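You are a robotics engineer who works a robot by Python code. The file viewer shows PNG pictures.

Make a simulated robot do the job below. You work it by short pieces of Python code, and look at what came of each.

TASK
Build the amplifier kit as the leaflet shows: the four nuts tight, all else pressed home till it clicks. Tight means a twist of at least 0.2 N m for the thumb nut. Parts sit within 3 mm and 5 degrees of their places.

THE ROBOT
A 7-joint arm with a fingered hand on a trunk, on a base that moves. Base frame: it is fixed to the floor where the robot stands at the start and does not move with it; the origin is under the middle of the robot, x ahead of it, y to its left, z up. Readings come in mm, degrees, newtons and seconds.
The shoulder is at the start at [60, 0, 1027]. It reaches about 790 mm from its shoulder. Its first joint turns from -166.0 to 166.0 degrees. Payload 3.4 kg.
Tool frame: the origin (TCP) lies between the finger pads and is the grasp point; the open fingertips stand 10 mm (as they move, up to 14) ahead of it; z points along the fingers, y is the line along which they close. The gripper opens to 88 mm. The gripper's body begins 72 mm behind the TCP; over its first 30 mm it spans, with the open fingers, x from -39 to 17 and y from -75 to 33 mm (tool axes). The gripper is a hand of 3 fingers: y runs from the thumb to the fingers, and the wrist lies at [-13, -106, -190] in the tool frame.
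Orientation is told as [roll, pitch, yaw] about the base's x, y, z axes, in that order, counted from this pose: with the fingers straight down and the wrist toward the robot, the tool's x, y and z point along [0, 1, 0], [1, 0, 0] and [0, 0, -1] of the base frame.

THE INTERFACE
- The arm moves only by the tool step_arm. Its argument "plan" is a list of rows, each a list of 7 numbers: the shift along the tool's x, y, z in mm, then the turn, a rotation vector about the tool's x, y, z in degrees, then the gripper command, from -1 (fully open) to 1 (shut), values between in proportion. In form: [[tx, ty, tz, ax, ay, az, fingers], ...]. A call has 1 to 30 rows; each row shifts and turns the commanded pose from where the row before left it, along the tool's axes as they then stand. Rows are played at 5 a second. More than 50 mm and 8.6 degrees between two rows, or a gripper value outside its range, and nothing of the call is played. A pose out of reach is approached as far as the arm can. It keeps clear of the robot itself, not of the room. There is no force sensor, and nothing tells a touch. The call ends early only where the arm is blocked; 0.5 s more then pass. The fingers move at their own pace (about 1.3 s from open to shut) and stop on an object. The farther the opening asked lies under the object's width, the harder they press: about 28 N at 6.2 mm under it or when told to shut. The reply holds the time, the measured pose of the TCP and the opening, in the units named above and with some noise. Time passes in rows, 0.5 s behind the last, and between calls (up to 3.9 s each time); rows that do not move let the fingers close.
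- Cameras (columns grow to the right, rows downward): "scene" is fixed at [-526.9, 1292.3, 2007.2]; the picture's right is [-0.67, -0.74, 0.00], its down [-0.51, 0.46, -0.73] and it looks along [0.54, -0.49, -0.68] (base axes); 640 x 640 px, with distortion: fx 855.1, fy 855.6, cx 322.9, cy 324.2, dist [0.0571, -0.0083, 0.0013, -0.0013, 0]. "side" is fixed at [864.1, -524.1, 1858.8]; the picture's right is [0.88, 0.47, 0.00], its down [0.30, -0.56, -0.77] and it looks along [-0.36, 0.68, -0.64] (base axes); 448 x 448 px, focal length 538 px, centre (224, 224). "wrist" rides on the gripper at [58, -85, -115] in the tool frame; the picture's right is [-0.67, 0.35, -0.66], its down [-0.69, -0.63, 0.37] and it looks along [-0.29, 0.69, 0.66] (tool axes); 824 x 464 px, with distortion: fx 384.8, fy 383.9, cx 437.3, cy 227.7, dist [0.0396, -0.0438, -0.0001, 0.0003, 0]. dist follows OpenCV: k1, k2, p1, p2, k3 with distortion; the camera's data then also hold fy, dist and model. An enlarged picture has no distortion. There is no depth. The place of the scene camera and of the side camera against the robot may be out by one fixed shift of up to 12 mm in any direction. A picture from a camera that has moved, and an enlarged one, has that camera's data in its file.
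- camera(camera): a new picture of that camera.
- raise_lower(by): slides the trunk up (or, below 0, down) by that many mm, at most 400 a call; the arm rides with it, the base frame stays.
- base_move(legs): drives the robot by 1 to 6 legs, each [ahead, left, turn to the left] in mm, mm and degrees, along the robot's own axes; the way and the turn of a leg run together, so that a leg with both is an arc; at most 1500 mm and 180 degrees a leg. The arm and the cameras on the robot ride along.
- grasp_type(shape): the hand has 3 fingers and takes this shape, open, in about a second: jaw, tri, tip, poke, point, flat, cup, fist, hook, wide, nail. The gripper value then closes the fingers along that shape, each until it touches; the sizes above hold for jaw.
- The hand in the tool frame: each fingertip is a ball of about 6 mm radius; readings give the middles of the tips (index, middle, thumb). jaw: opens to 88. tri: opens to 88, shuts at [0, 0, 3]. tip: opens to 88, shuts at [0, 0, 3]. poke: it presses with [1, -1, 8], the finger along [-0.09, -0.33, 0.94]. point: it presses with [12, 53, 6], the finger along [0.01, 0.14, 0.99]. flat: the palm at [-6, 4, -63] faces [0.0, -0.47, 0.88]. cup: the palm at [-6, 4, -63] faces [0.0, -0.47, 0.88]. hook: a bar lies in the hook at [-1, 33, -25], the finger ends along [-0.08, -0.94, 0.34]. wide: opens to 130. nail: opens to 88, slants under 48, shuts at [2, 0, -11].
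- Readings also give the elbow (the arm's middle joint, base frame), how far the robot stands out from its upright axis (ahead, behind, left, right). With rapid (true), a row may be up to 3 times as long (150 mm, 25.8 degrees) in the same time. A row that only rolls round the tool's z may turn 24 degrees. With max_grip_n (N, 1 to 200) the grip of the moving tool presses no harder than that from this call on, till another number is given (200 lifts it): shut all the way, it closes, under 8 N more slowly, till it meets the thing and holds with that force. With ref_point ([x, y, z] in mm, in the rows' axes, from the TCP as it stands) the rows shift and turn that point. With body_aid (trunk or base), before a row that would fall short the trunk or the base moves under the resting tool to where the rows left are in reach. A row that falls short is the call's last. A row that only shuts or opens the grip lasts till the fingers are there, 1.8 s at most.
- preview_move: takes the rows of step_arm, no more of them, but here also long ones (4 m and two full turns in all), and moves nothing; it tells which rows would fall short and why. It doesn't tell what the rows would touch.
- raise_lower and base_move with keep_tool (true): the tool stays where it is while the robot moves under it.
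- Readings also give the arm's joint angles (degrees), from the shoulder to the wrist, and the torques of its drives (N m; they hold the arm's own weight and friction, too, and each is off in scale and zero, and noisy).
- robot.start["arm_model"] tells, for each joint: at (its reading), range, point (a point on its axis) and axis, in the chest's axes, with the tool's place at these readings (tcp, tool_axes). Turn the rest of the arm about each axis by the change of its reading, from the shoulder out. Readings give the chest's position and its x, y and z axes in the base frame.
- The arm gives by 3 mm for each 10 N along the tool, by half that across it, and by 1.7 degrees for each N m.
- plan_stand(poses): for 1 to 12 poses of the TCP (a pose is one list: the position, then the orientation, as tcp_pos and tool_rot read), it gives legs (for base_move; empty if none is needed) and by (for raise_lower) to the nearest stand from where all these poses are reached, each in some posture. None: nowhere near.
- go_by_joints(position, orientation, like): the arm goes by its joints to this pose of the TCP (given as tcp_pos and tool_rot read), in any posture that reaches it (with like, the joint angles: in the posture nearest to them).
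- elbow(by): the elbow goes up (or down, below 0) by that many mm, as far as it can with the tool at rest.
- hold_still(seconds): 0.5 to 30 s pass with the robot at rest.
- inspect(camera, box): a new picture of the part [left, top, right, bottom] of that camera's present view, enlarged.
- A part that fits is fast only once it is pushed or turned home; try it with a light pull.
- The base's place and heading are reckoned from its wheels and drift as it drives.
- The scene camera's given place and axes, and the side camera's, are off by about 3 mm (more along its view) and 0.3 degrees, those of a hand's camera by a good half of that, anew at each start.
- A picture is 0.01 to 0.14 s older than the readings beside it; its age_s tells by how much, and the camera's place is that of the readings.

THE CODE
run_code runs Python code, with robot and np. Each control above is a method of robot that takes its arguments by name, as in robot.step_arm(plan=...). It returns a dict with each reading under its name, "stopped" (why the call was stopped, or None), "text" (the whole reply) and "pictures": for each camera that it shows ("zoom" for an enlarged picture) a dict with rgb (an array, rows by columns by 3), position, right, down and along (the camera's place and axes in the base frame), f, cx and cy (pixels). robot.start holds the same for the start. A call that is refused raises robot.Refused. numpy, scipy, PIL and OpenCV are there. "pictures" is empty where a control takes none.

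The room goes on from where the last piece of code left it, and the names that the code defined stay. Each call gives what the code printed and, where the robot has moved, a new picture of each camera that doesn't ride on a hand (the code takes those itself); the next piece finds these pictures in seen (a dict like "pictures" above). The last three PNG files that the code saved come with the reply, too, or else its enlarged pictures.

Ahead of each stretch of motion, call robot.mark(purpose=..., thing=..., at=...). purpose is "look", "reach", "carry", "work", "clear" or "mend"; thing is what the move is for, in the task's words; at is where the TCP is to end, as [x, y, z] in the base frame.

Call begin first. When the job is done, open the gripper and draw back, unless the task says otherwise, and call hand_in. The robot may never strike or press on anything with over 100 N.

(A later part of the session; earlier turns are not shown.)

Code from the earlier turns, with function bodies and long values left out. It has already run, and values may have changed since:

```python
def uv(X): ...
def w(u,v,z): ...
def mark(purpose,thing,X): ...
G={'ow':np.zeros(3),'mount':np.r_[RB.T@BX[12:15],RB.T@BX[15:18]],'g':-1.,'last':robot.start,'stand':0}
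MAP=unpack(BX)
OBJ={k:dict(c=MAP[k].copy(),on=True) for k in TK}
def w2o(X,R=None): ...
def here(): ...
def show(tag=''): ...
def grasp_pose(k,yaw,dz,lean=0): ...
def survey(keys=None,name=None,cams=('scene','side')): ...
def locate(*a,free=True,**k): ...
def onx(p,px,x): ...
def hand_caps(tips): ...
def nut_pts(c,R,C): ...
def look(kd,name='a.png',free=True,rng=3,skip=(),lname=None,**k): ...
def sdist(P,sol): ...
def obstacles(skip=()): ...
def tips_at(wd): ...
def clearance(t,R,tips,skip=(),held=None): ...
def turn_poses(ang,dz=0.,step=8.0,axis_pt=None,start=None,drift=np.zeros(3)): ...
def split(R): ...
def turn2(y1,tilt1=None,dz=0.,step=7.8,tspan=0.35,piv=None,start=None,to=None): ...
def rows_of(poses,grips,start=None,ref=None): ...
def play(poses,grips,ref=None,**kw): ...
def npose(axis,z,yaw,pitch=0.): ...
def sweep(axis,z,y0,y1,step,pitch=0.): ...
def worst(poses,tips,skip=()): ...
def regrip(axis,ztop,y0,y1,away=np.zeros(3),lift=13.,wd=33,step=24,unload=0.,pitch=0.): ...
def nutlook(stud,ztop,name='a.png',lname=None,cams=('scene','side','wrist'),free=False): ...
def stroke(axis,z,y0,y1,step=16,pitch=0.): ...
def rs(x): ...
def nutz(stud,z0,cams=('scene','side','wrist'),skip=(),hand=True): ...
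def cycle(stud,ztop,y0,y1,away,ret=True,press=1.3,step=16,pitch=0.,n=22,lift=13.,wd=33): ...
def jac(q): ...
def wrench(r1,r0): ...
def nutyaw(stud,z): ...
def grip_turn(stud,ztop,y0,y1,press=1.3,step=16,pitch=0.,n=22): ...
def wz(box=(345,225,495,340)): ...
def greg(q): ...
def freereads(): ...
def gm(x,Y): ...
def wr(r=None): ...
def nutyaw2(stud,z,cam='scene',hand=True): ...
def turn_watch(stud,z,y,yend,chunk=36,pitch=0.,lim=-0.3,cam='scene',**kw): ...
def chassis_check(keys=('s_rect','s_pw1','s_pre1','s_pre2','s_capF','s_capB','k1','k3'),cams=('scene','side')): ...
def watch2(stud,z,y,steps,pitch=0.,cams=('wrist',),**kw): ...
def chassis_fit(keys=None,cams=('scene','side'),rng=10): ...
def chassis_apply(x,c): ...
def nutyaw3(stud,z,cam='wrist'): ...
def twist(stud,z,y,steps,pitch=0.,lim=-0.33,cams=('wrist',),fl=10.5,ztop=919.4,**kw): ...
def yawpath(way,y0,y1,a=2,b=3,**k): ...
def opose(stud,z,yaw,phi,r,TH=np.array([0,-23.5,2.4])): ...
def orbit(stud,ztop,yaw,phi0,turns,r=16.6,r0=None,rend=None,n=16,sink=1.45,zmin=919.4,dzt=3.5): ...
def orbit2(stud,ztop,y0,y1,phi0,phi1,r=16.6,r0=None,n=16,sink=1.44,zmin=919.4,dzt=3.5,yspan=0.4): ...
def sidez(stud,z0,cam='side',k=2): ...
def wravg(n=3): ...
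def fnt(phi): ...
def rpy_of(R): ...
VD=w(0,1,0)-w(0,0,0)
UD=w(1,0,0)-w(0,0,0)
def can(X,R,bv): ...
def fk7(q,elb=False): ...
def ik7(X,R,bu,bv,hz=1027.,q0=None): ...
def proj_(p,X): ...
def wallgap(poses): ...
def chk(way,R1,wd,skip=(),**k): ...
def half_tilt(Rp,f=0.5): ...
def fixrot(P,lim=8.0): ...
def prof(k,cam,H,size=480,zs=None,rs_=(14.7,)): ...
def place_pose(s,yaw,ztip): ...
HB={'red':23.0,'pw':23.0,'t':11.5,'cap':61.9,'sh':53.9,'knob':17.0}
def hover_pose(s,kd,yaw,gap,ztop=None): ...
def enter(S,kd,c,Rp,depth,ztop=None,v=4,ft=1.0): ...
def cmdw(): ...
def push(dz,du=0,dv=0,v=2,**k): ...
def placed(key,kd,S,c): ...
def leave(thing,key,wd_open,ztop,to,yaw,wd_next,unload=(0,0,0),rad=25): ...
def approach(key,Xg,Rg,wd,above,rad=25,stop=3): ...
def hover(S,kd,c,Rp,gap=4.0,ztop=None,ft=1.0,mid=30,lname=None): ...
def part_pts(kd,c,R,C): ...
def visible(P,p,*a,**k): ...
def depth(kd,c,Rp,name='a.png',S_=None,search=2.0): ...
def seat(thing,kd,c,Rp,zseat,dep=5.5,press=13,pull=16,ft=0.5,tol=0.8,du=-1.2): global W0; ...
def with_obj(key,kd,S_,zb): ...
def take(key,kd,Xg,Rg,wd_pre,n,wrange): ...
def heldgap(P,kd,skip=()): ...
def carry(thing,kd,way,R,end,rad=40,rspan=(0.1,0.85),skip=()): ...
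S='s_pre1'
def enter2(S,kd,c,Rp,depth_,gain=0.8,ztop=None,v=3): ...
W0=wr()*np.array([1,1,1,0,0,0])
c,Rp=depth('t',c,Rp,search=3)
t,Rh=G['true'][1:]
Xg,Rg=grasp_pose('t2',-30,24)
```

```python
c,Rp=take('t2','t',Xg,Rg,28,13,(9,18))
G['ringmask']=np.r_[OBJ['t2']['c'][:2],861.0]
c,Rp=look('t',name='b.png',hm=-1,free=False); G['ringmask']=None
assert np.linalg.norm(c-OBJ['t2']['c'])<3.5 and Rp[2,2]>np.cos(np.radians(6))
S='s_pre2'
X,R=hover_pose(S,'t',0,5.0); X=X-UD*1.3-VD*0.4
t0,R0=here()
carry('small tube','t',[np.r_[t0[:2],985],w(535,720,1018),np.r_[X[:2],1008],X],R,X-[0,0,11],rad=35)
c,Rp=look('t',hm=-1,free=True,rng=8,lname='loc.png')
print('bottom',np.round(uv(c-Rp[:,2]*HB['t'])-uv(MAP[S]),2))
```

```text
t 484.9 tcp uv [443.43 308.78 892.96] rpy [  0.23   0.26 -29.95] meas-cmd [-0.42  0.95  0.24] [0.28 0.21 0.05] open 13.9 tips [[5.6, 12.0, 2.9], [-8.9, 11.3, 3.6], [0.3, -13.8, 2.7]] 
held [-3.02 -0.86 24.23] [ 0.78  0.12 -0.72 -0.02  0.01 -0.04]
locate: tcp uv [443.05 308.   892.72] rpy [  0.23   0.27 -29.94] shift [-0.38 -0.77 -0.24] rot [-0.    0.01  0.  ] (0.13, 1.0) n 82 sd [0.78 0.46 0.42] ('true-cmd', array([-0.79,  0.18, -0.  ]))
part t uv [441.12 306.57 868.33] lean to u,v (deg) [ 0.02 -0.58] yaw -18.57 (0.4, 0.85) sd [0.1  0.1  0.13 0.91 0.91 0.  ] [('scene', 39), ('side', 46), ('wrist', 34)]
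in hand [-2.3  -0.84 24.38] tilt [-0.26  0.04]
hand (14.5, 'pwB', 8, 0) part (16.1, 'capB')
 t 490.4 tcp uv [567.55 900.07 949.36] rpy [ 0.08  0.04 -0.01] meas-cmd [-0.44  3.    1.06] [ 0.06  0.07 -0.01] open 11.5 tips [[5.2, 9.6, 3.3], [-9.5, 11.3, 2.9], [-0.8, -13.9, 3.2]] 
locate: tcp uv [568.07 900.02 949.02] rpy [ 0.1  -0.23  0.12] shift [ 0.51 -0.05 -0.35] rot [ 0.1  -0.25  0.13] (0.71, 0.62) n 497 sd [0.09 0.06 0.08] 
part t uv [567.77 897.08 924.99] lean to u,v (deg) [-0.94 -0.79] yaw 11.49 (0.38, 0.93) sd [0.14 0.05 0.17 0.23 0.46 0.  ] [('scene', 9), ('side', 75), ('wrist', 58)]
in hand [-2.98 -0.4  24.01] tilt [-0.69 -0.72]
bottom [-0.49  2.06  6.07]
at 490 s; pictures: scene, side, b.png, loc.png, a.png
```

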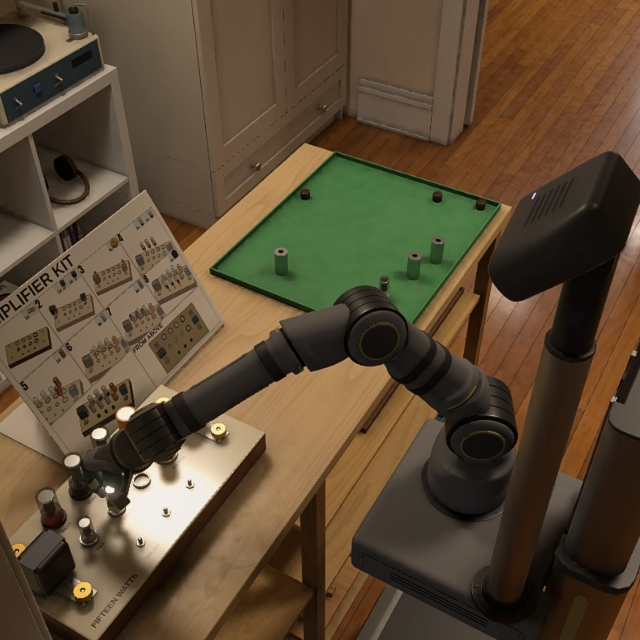

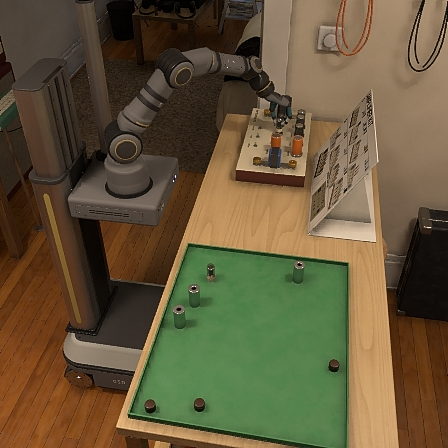

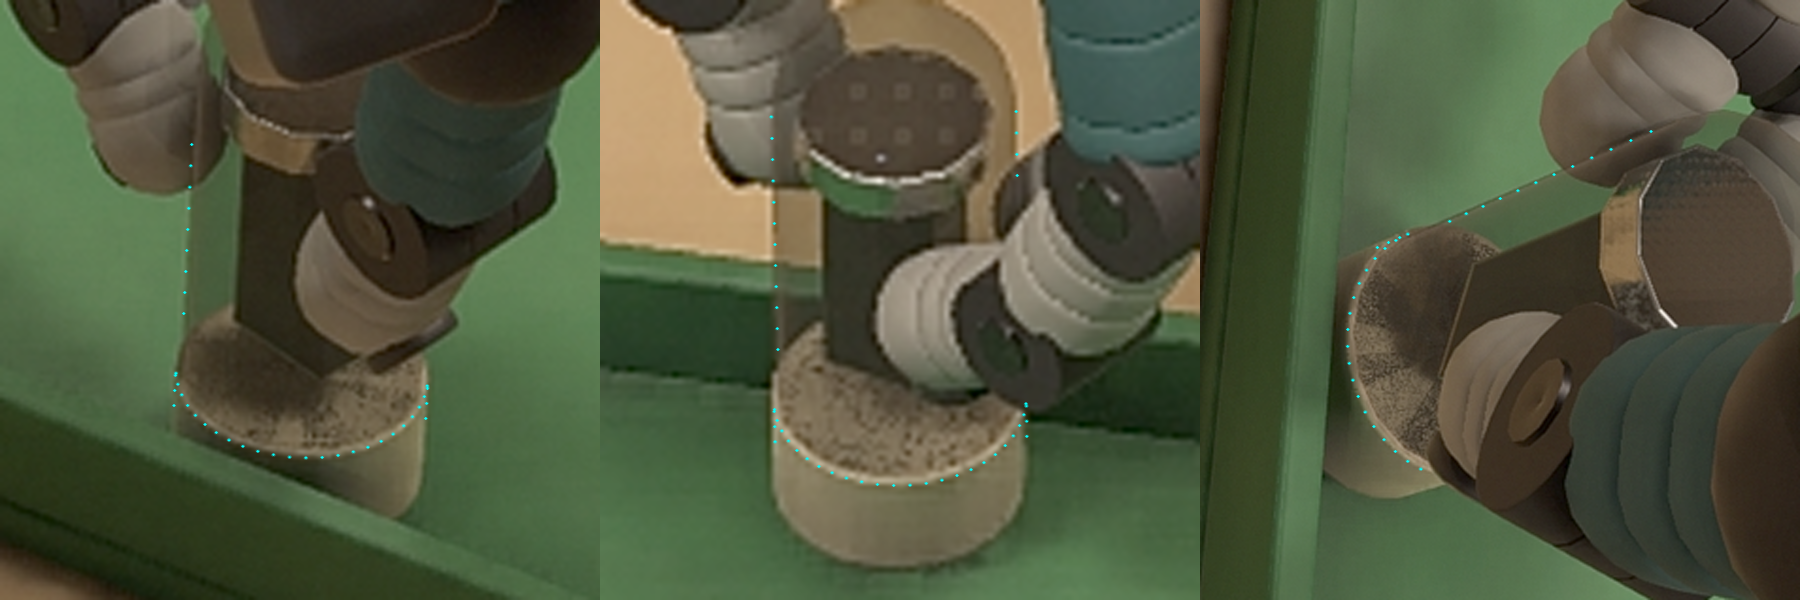

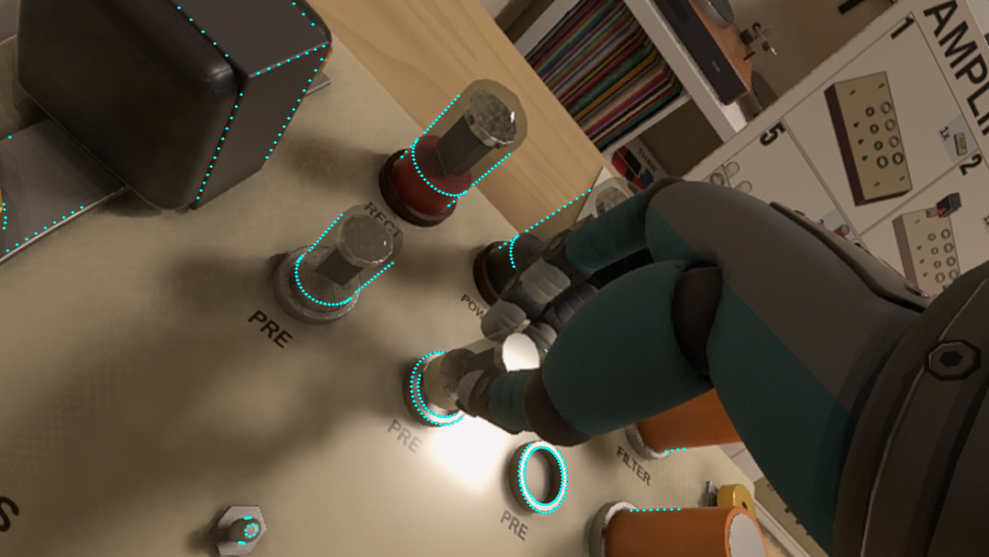

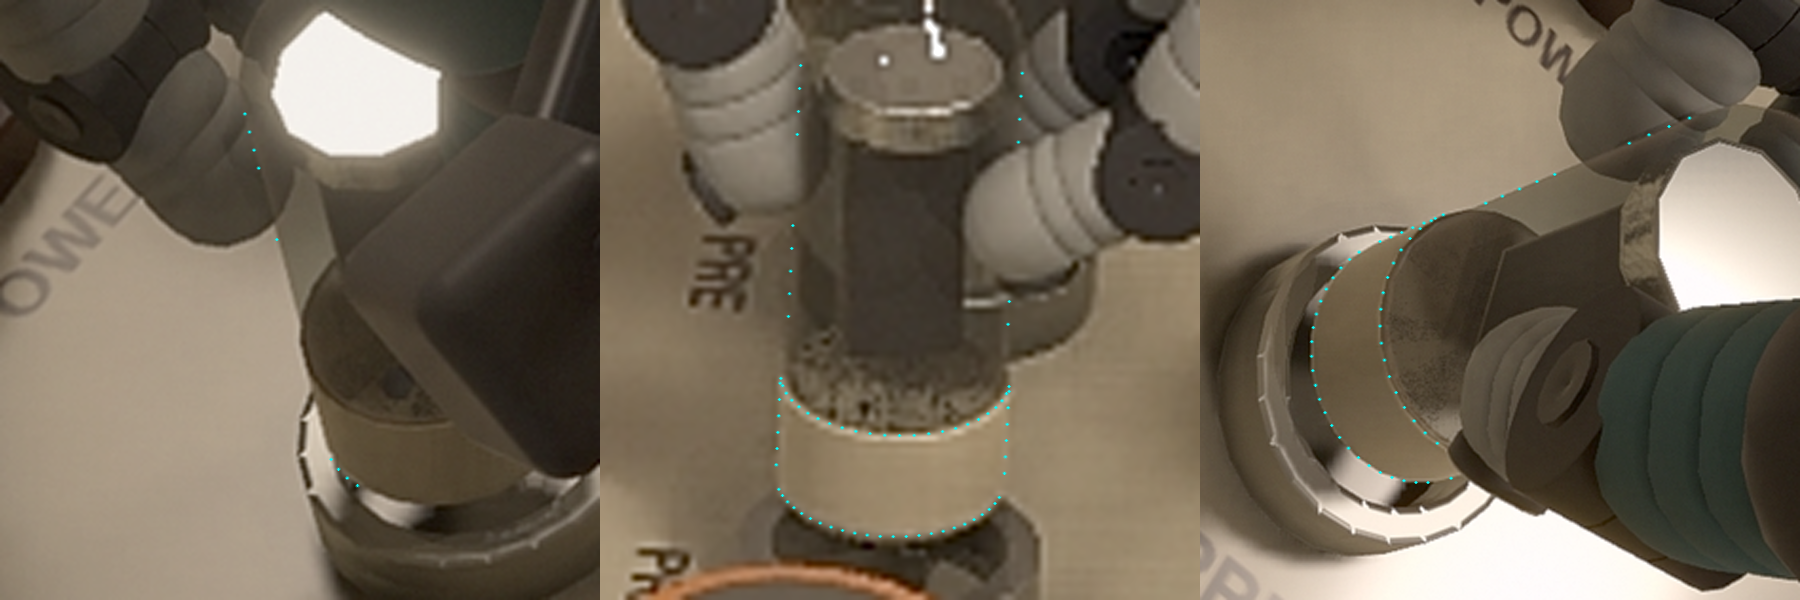

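```python
def near(S,kd,c,Rp,gap,gain=0.85,ztop=None,name='a.png'):
    zt=MAP[S][2] if ztop is None else ztop
    bot=c-Rp[:,2]*HB[kd]
    d=np.r_[(MAP[S]-bot)[:2]*gain,zt+gap-bot[2]]
    Xc,Rc=cmdw(); n=max(1,int(np.ceil(np.linalg.norm(d)/3.5)))
    play([w2o(Xc+d*(i+1)/n,Rc) for i in range(n)],[G['g']]*n)
    c,Rp=look(kd,name=name,hm=-1,free=True,rng=2)
    e=uv(c-Rp[:,2]*HB[kd])-uv(np.r_[MAP[S][:2],zt]); print('bottom',np.round(e,2))
    return c,Rp,e
def seat2(thing,kd,c,Rp,zseat,dep=5.0,press=12.5,pull=15,tol=0.8,du=-1.2,ztop=None,inmax=3.2):
    global W0
    W0=wr()*np.array([1,1,1,0,0,0])
    enter2(S,kd,c,Rp,dep,ztop=ztop)
    c,Rp=depth(kd,np.r_[MAP[S][:2],zseat+1.3+HB[kd]],Rp,search=4)
    assert c[2]-HB[kd]<zseat+inmax, 'not in'
    mark('work',thing,here()[0]-[0,0,2])
    push(-press,du=du,v=3); c,Rp=depth(kd,np.r_[MAP[S][:2],zseat+HB[kd]],Rp,name='b.png')
    assert abs(c[2]-HB[kd]-zseat)<tol, 'not home'
    push(pull,du=-du*0.6,v=5); c,Rp=depth(kd,c,Rp,name='c.png',search=3)
    return c,Rp
c,Rp,e=near(S,'t',c,Rp,2.3)
assert np.linalg.norm(e[:2])<1.6
c,Rp=seat2('small tube','t',c,Rp,903.4)
```

```text
locate: tcp uv [567.8  897.31 945.5 ] rpy [ 0.12 -0.53  0.03] shift [-1.43 -1.45 -0.95] rot [ 0.23 -0.51  0.03] (0.74, 0.62) n 485 sd [0.08 0.05 0.07] 
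part t uv [567.57 894.43 921.59] lean to u,v (deg) [-0.95 -0.89] yaw 11.4 (0.41, 0.88) sd [0.13 0.06 0.16 0.24 0.42 0.  ] [('scene', 11), ('side', 75), ('wrist', 58)]
in hand [-2.93 -0.45 23.9 ] tilt [-0.77 -0.42]
bottom [-0.69 -0.57  2.67]
bottom 904.71 off [-0.6 -0.2] lean [-0.7 -1.4] in hand [-2.6 -0.7 23.4] cmd-true [-0.1  0.3 -1.1] F [ 0.1  0.1 -0.7] open 11.6 (0.38, 0.84)
bottom 903.42 off [ 0.3 -0. ] lean [-1.4  0.1] in hand [-3.3 -0.1 20.8] cmd-true [-1.3 -0.5 -9.7] F [ -2.6  -2.  -15.8] open 13.0 (0.35, 0.89)
bottom 903.60 off [0.  0.2] lean [ 0.8 -1.5] in hand [-2.6  0.9 21.9] cmd-true [ 0.4 -0.2  4.1] F [-2.3 -3.6  7.3] open 10.9 (0.33, 0.89)
at 494 s; pictures: scene, side, a.png, b.png, c.png
```

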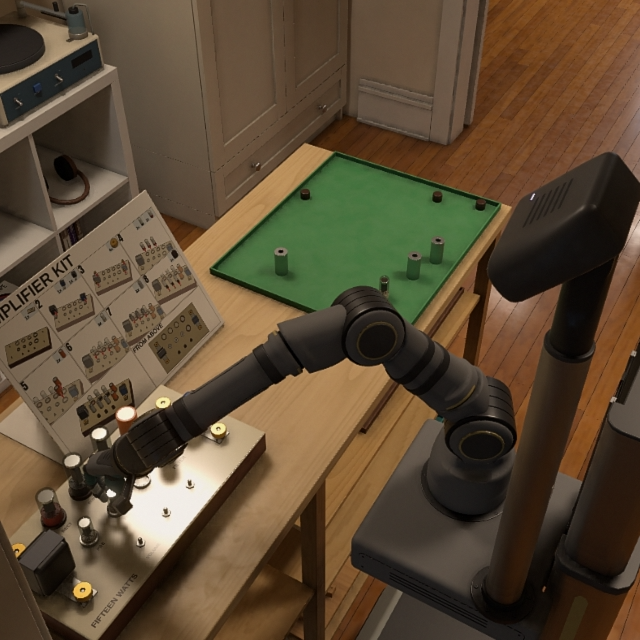

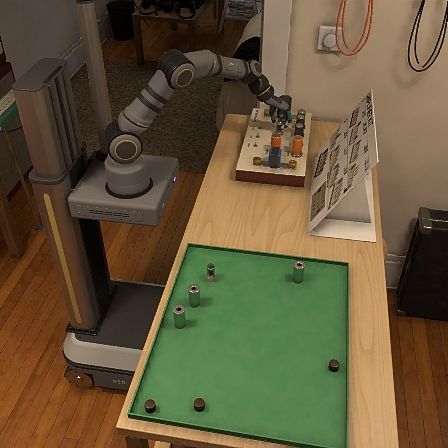

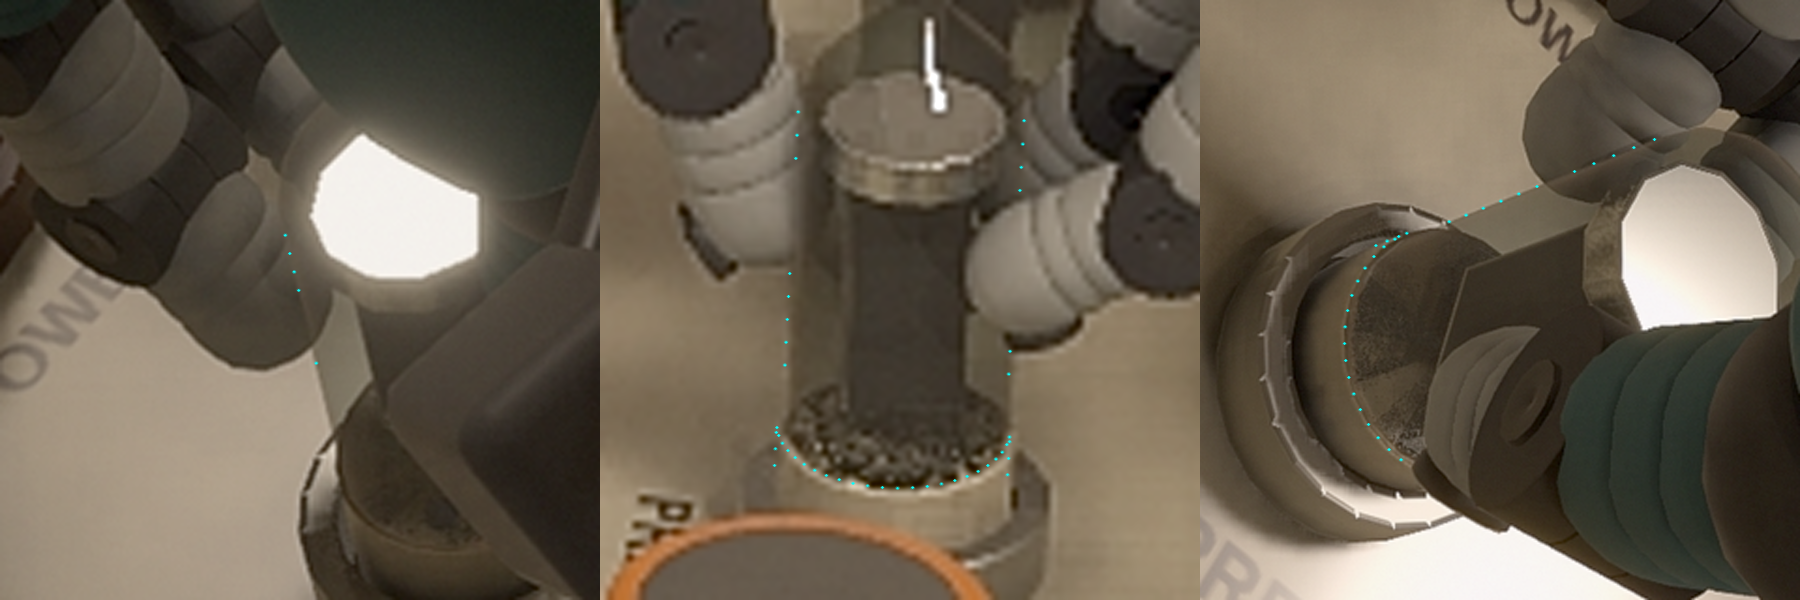

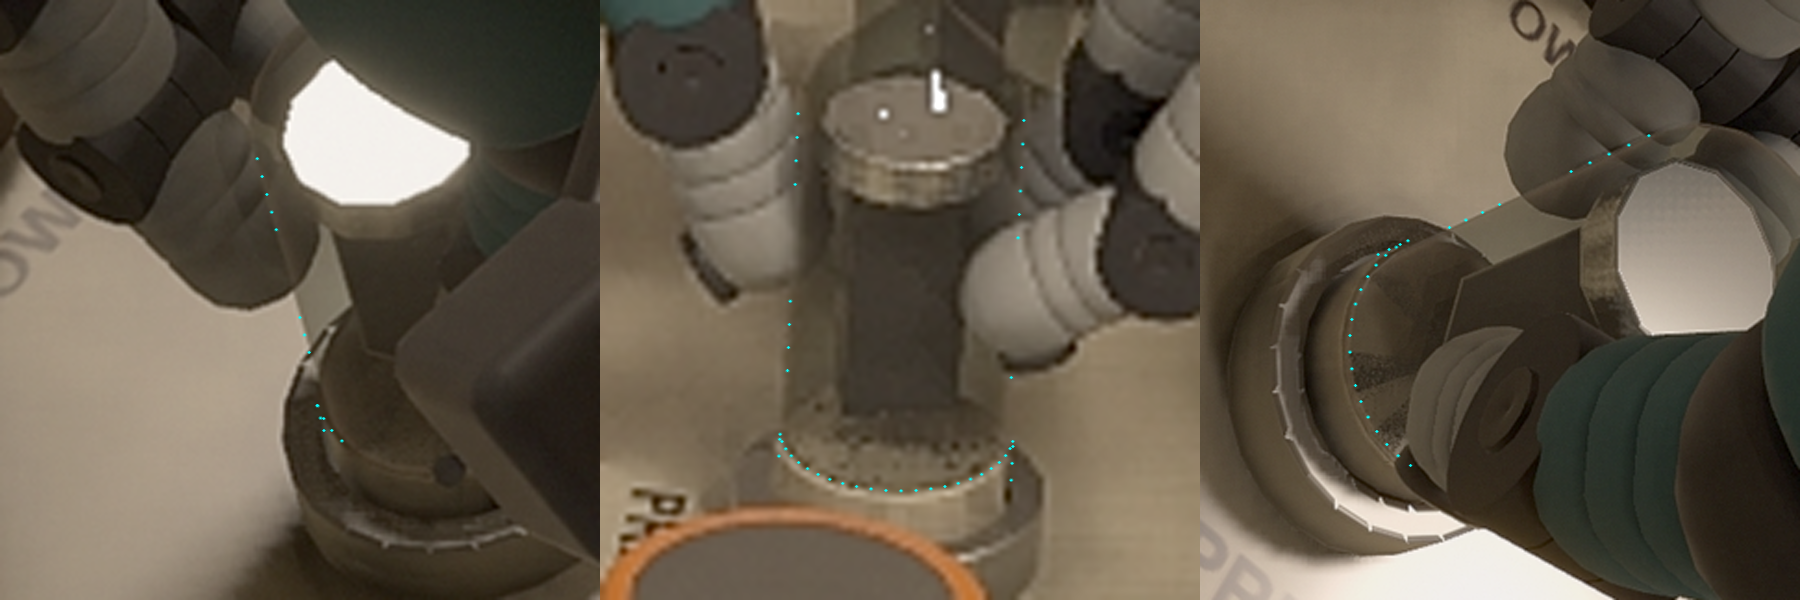

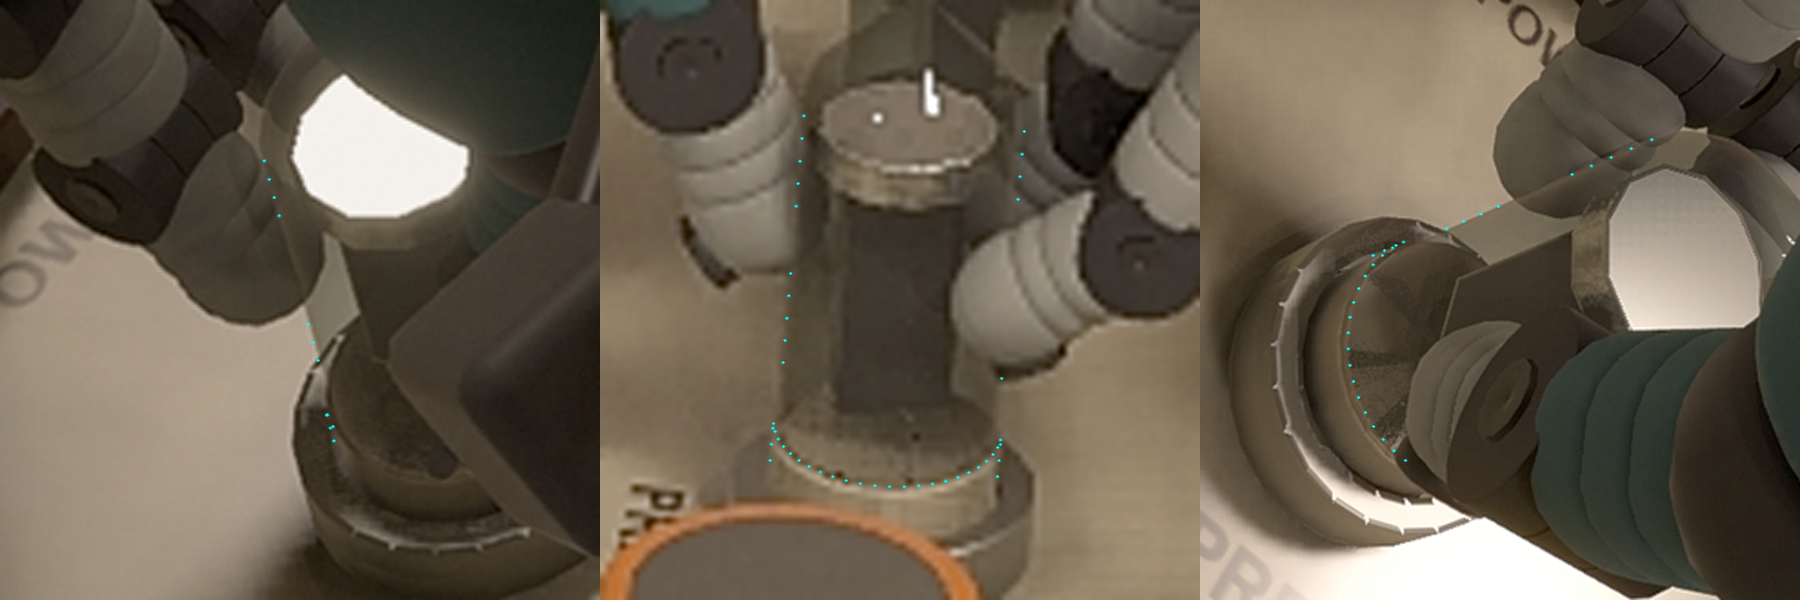

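```python
placed('t2','t',S,np.r_[MAP[S][:2],914.2])
Xg,Rg=grasp_pose('t3',-25,24)
leave('small tube','t2',28,966,Xg+[0,0,62],-25,40,rad=30); show()
mark('reach','small tube',Xg)
locate(8,name='loc.png')
survey(['t3','t2','sh2'],name='a.png')
t,Rh=G['true'][1:]; h=Rh.T@(OBJ['t3']['c']-t); print('in hand',h)
assert np.linalg.norm(h[:2])<8
approach('t3',Xg,Rg,40,42,rad=10)
```

```text
way (22, (11.8, 'pwB', 8, 0))
every row is in reach
fingertips at the last pose, as now bent (base frame): [[389.0, 349.0, 950.0], [389.0, 333.0, 949.0], [366.0, 347.0, 951.0]]
 t 500.9 tcp uv [457.41 206.18 954.7 ] rpy [ -0.01   0.25 -24.82] meas-cmd [-1.44 -0.36 -0.02] [0.01 0.25 0.18] open 38.7 tips [[5.1, 25.7, 3.5], [-9.1, 24.6, 3.0], [0.2, -27.2, 2.9]] 
locate: tcp uv [456.53 206.81 955.33] rpy [  0.05   0.27 -24.87] shift [-0.88  0.64  0.62] rot [ 0.06  0.01 -0.05] (0.18, 0.97) n 498 sd [0.06 0.08 0.11] 
[('sh2', [0.99, 0.98]), ('t2', [0.68, 0.94]), ('t3', [0.86, 0.95])]
in hand [-1.64  0.83 86.6 ]
way (3, (7.5, 't3', 9, -25))
locate: tcp uv [460.15 206.51 894.62] rpy [  0.2    0.55 -24.89] shift [0.02 0.16 0.95] rot [ 0.21  0.25 -0.08] (0.13, 0.93) n 191 sd [0.07 0.07 0.22] 
in hand [-2.92 -2.74 25.91]
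at 502 s; pictures: scene, side, a.png, loc.png
```

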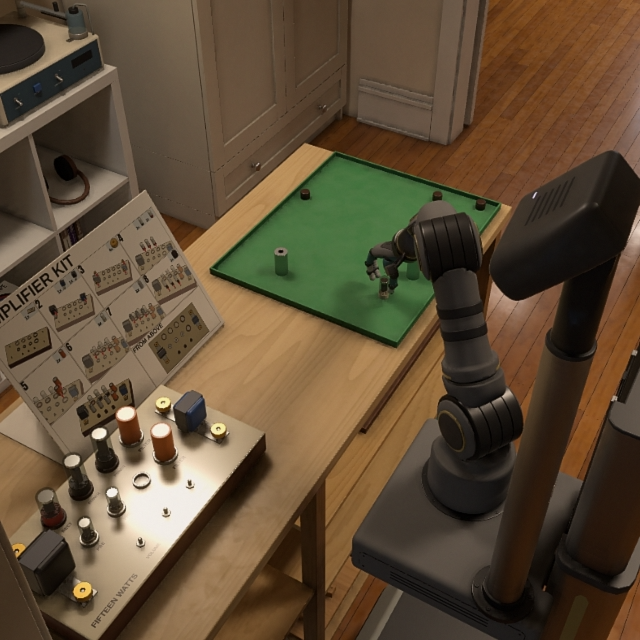

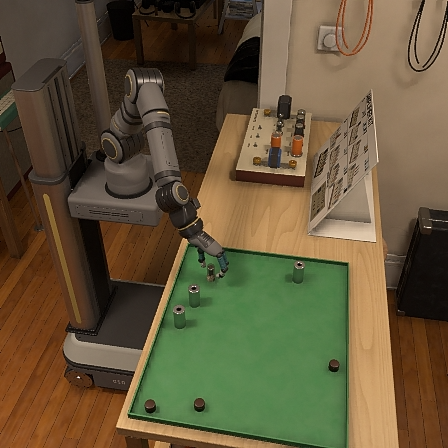

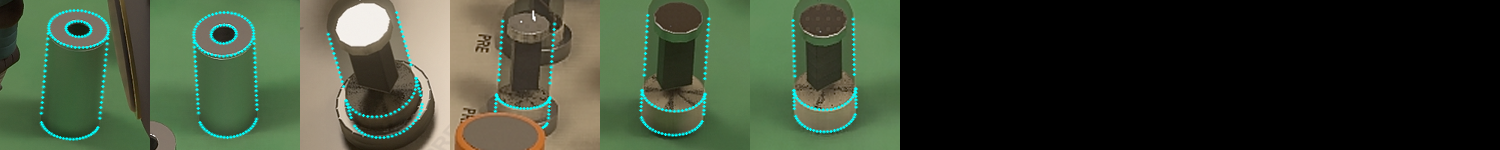

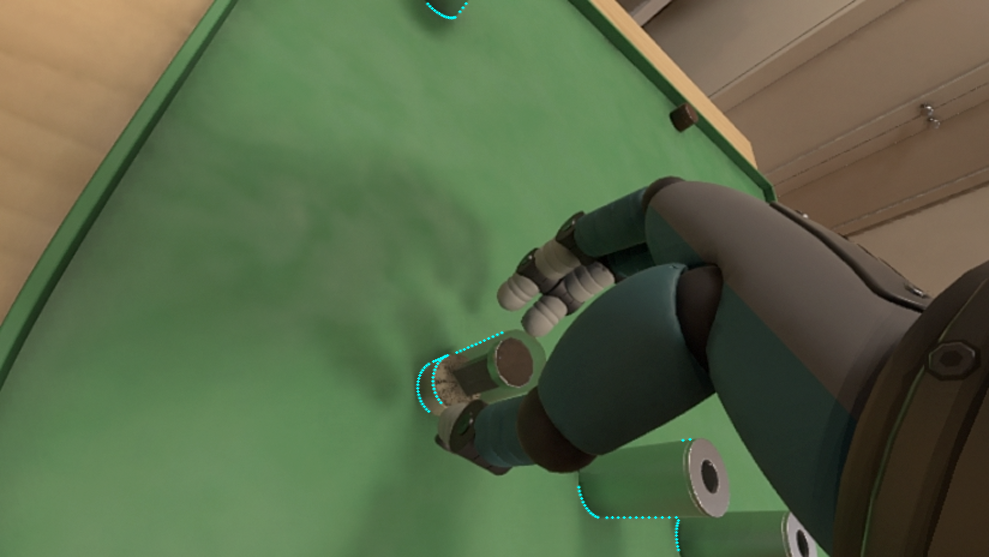

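```python
c,Rp=take('t3','t',Xg,Rg,28,13,(9,18))
c,Rp=look('t',name='b.png',hm=-1,free=False)
assert np.linalg.norm(c-OBJ['t3']['c'])<3.5 and Rp[2,2]>np.cos(np.radians(6))
S='s_pre3'
X,R=hover_pose(S,'t',27,5.0); X=X-UD*0.8-VD*1.0
t0,R0=here()
carry('small tube','t',[np.r_[t0[:2],985],w(530,700,1018),np.r_[X[:2],1018],X],R,X-[0,0,11],rad=30)
c,Rp=look('t',hm=-1,free=True,rng=8,lname='loc.png')
print('bottom',np.round(uv(c-Rp[:,2]*HB['t'])-uv(MAP[S]),2))
```

```text
t 503.7 tcp uv [458.62 205.58 892.57] rpy [  0.03   0.31 -24.81] meas-cmd [-0.23 -0.95 -0.15] [0.06 0.3  0.19] open 12.4 tips [[4.8, 11.9, 3.3], [-8.9, 12.6, 4.5], [-0.4, -13.1, 1.8]] 
held [-1.34 -1.87 23.86] [ 0.02  0.12  0.08  0.01 -0.   -0.01]
locate: tcp uv [459.08 206.7  892.53] rpy [  0.03   0.31 -24.92] shift [ 0.45  1.13 -0.04] rot [ 0.    0.   -0.11] (0.09, 0.98) n 94 sd [0.08 0.2  0.14] ('true-cmd', array([ 0.22,  0.17, -0.19]))
part t uv [456.89 204.82 869.  ] lean to u,v (deg) [0.99 0.4 ] yaw -18.69 (0.23, 0.92) sd [0.08 0.07 0.08 0.29 0.35 0.  ] [('scene', 72), ('side', 75), ('wrist', 65)]
in hand [-2.64 -1.07 23.54] tilt [0.81 0.42]
hand (13.4, 'pwA', 8, 27) part (19.9, 'capB')
 t 509.5 tcp uv [568.61 838.1  948.36] rpy [-0.11 -0.09 27.02] meas-cmd [1.79 1.1  0.89] [-0.01 -0.14  0.02] open 13.1 tips [[5.7, 11.4, 3.1], [-9.6, 11.6, 2.7], [-0.4, -13.1, 1.8]] 
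locate: tcp uv [569.63 838.8  947.19] rpy [-0.2  -0.41 27.05] shift [ 1.02  0.7  -1.16] rot [ 0.17 -0.28  0.04] (0.44, 0.78) n 641 sd [0.06 0.04 0.1 ] 
part t uv [571.5  835.31 923.54] lean to u,v (deg) [ 1.09 -0.12] yaw 33.3 (0.36, 0.86) sd [0.11 0.04 0.16 0.16 0.35 0.  ] [('scene', 72), ('side', 25), ('wrist', 63)]
in hand [-3.88 -0.08 23.67] tilt [-0.8   1.33]
bottom [3.44 0.16 4.61]
at 509 s; pictures: scene, side, b.png, loc.png, a.png
```

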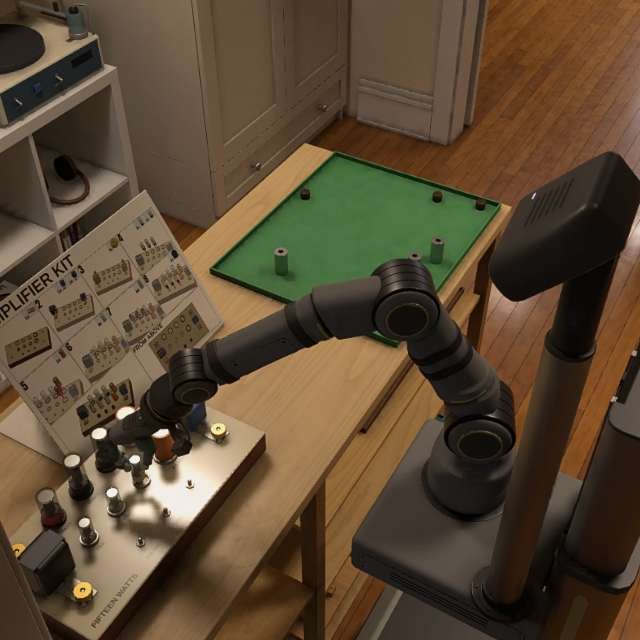

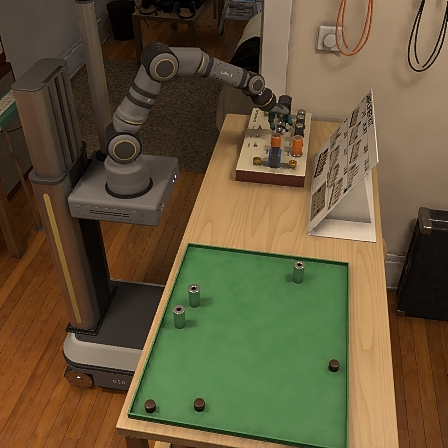

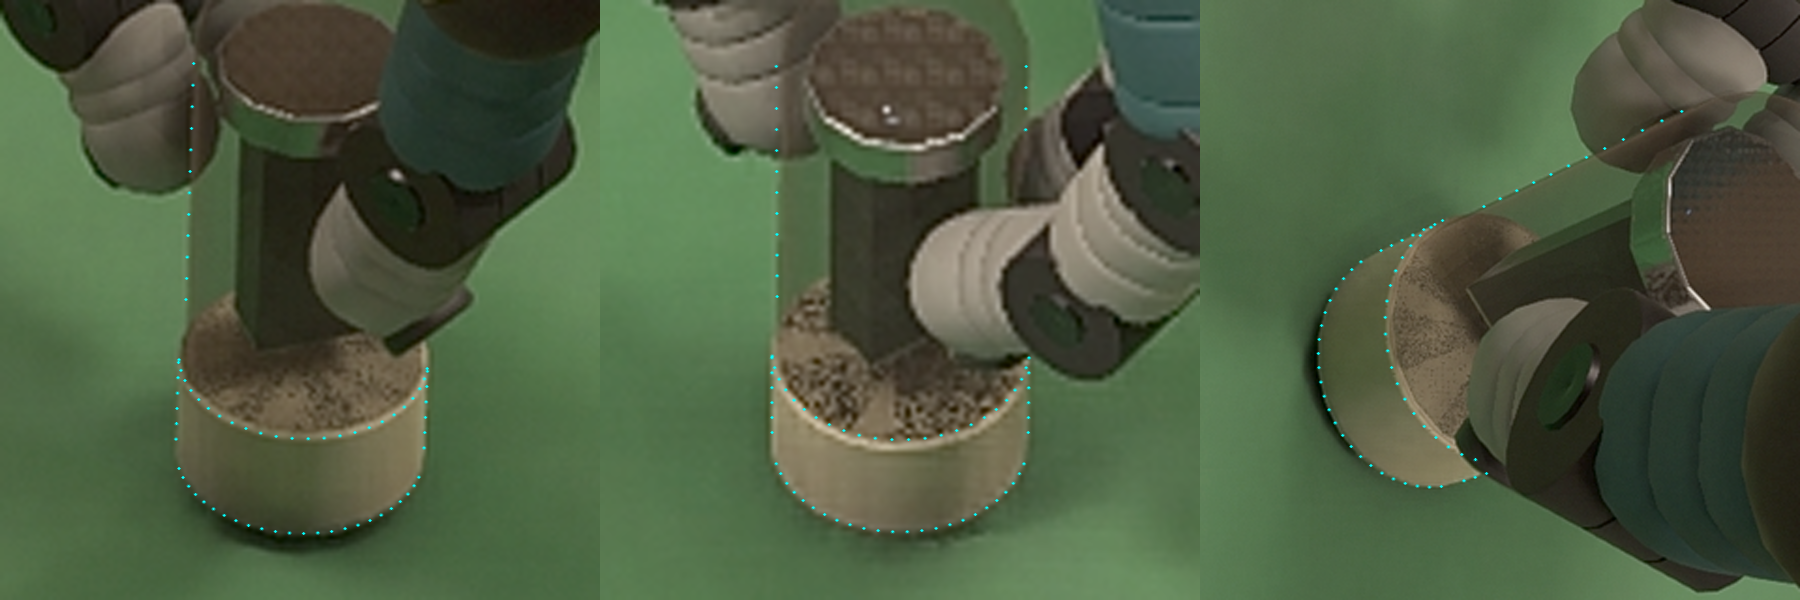

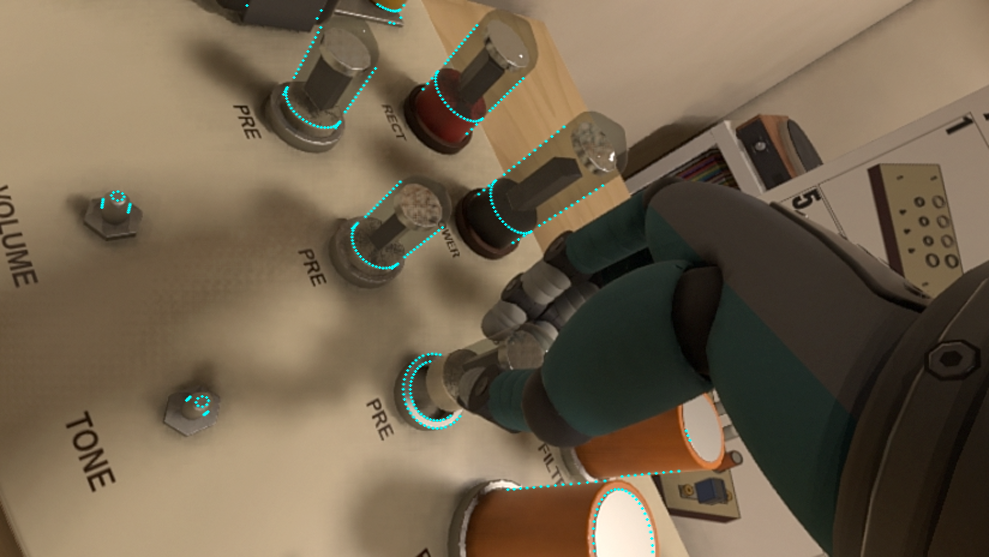

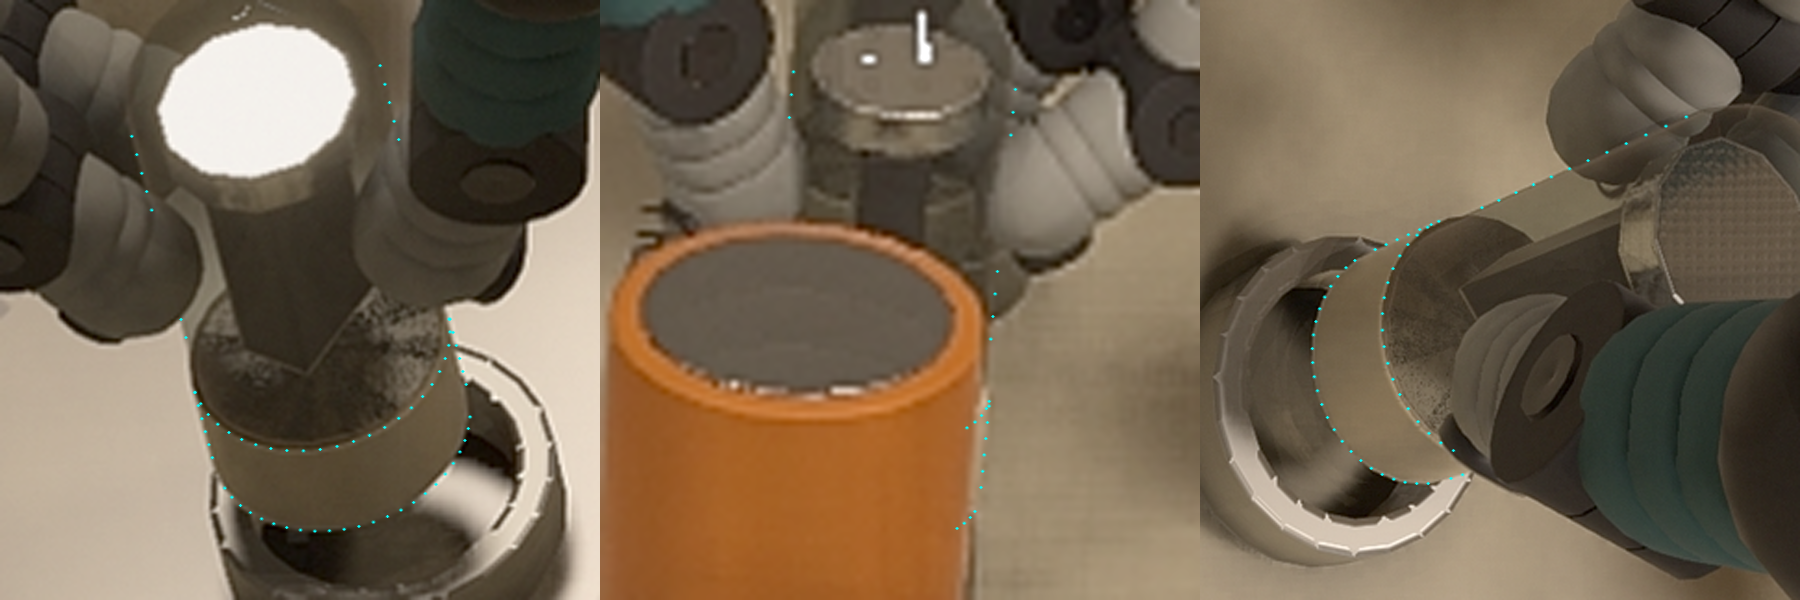

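```python
c,Rp,e=near(S,'t',c,Rp,2.3)
assert np.linalg.norm(e[:2])<1.6
c,Rp=seat2('small tube','t',c,Rp,903.4,du=-0.8)
```

```text
locate: tcp uv [565.96 837.3  944.5 ] rpy [ 0.08 -0.45 27.08] shift [ 0.28 -0.95 -0.91] rot [ 0.37 -0.17  0.06] (0.47, 0.74) n 623 sd [0.07 0.04 0.08] 
part t uv [567.18 833.95 921.76] lean to u,v (deg) [ 1.14 -0.32] yaw 33.33 (0.54, 0.79) sd [0.14 0.04 0.24 0.19 0.35 0.  ] [('scene', 71), ('side', 7), ('wrist', 63)]
in hand [-3.57 -0.62 22.72] tilt [-0.73  1.31]
bottom [-0.89 -1.16  2.84]
bottom 904.12 off [-0.3 -0.4] lean [ 2.6 -1.6] in hand [-2.9 -1.  22.4] cmd-true [-0.2  0.5 -0.7] F [ 0.1  0.  -0.6] open 13.2 (0.43, 0.83)
bottom 904.12 off [-0.1  0.3] lean [ 0.5 -0.6] in hand [-3.6 -0.7 19.1] cmd-true [-0.5 -0.6 -9.9] F [ -0.6  -2.1 -15.4] open 13.7 (0.39, 0.79)
bottom 902.63 off [-0.3  0.2] lean [ 0.6 -0.3] in hand [-3.5 -0.5 22.5] cmd-true [ 0.2 -0.3  3.2] F [ 0.9 -3.2  4.7] open 12.9 (0.34, 0.86)
at 514 s; pictures: scene, side, a.png, b.png, c.png
```

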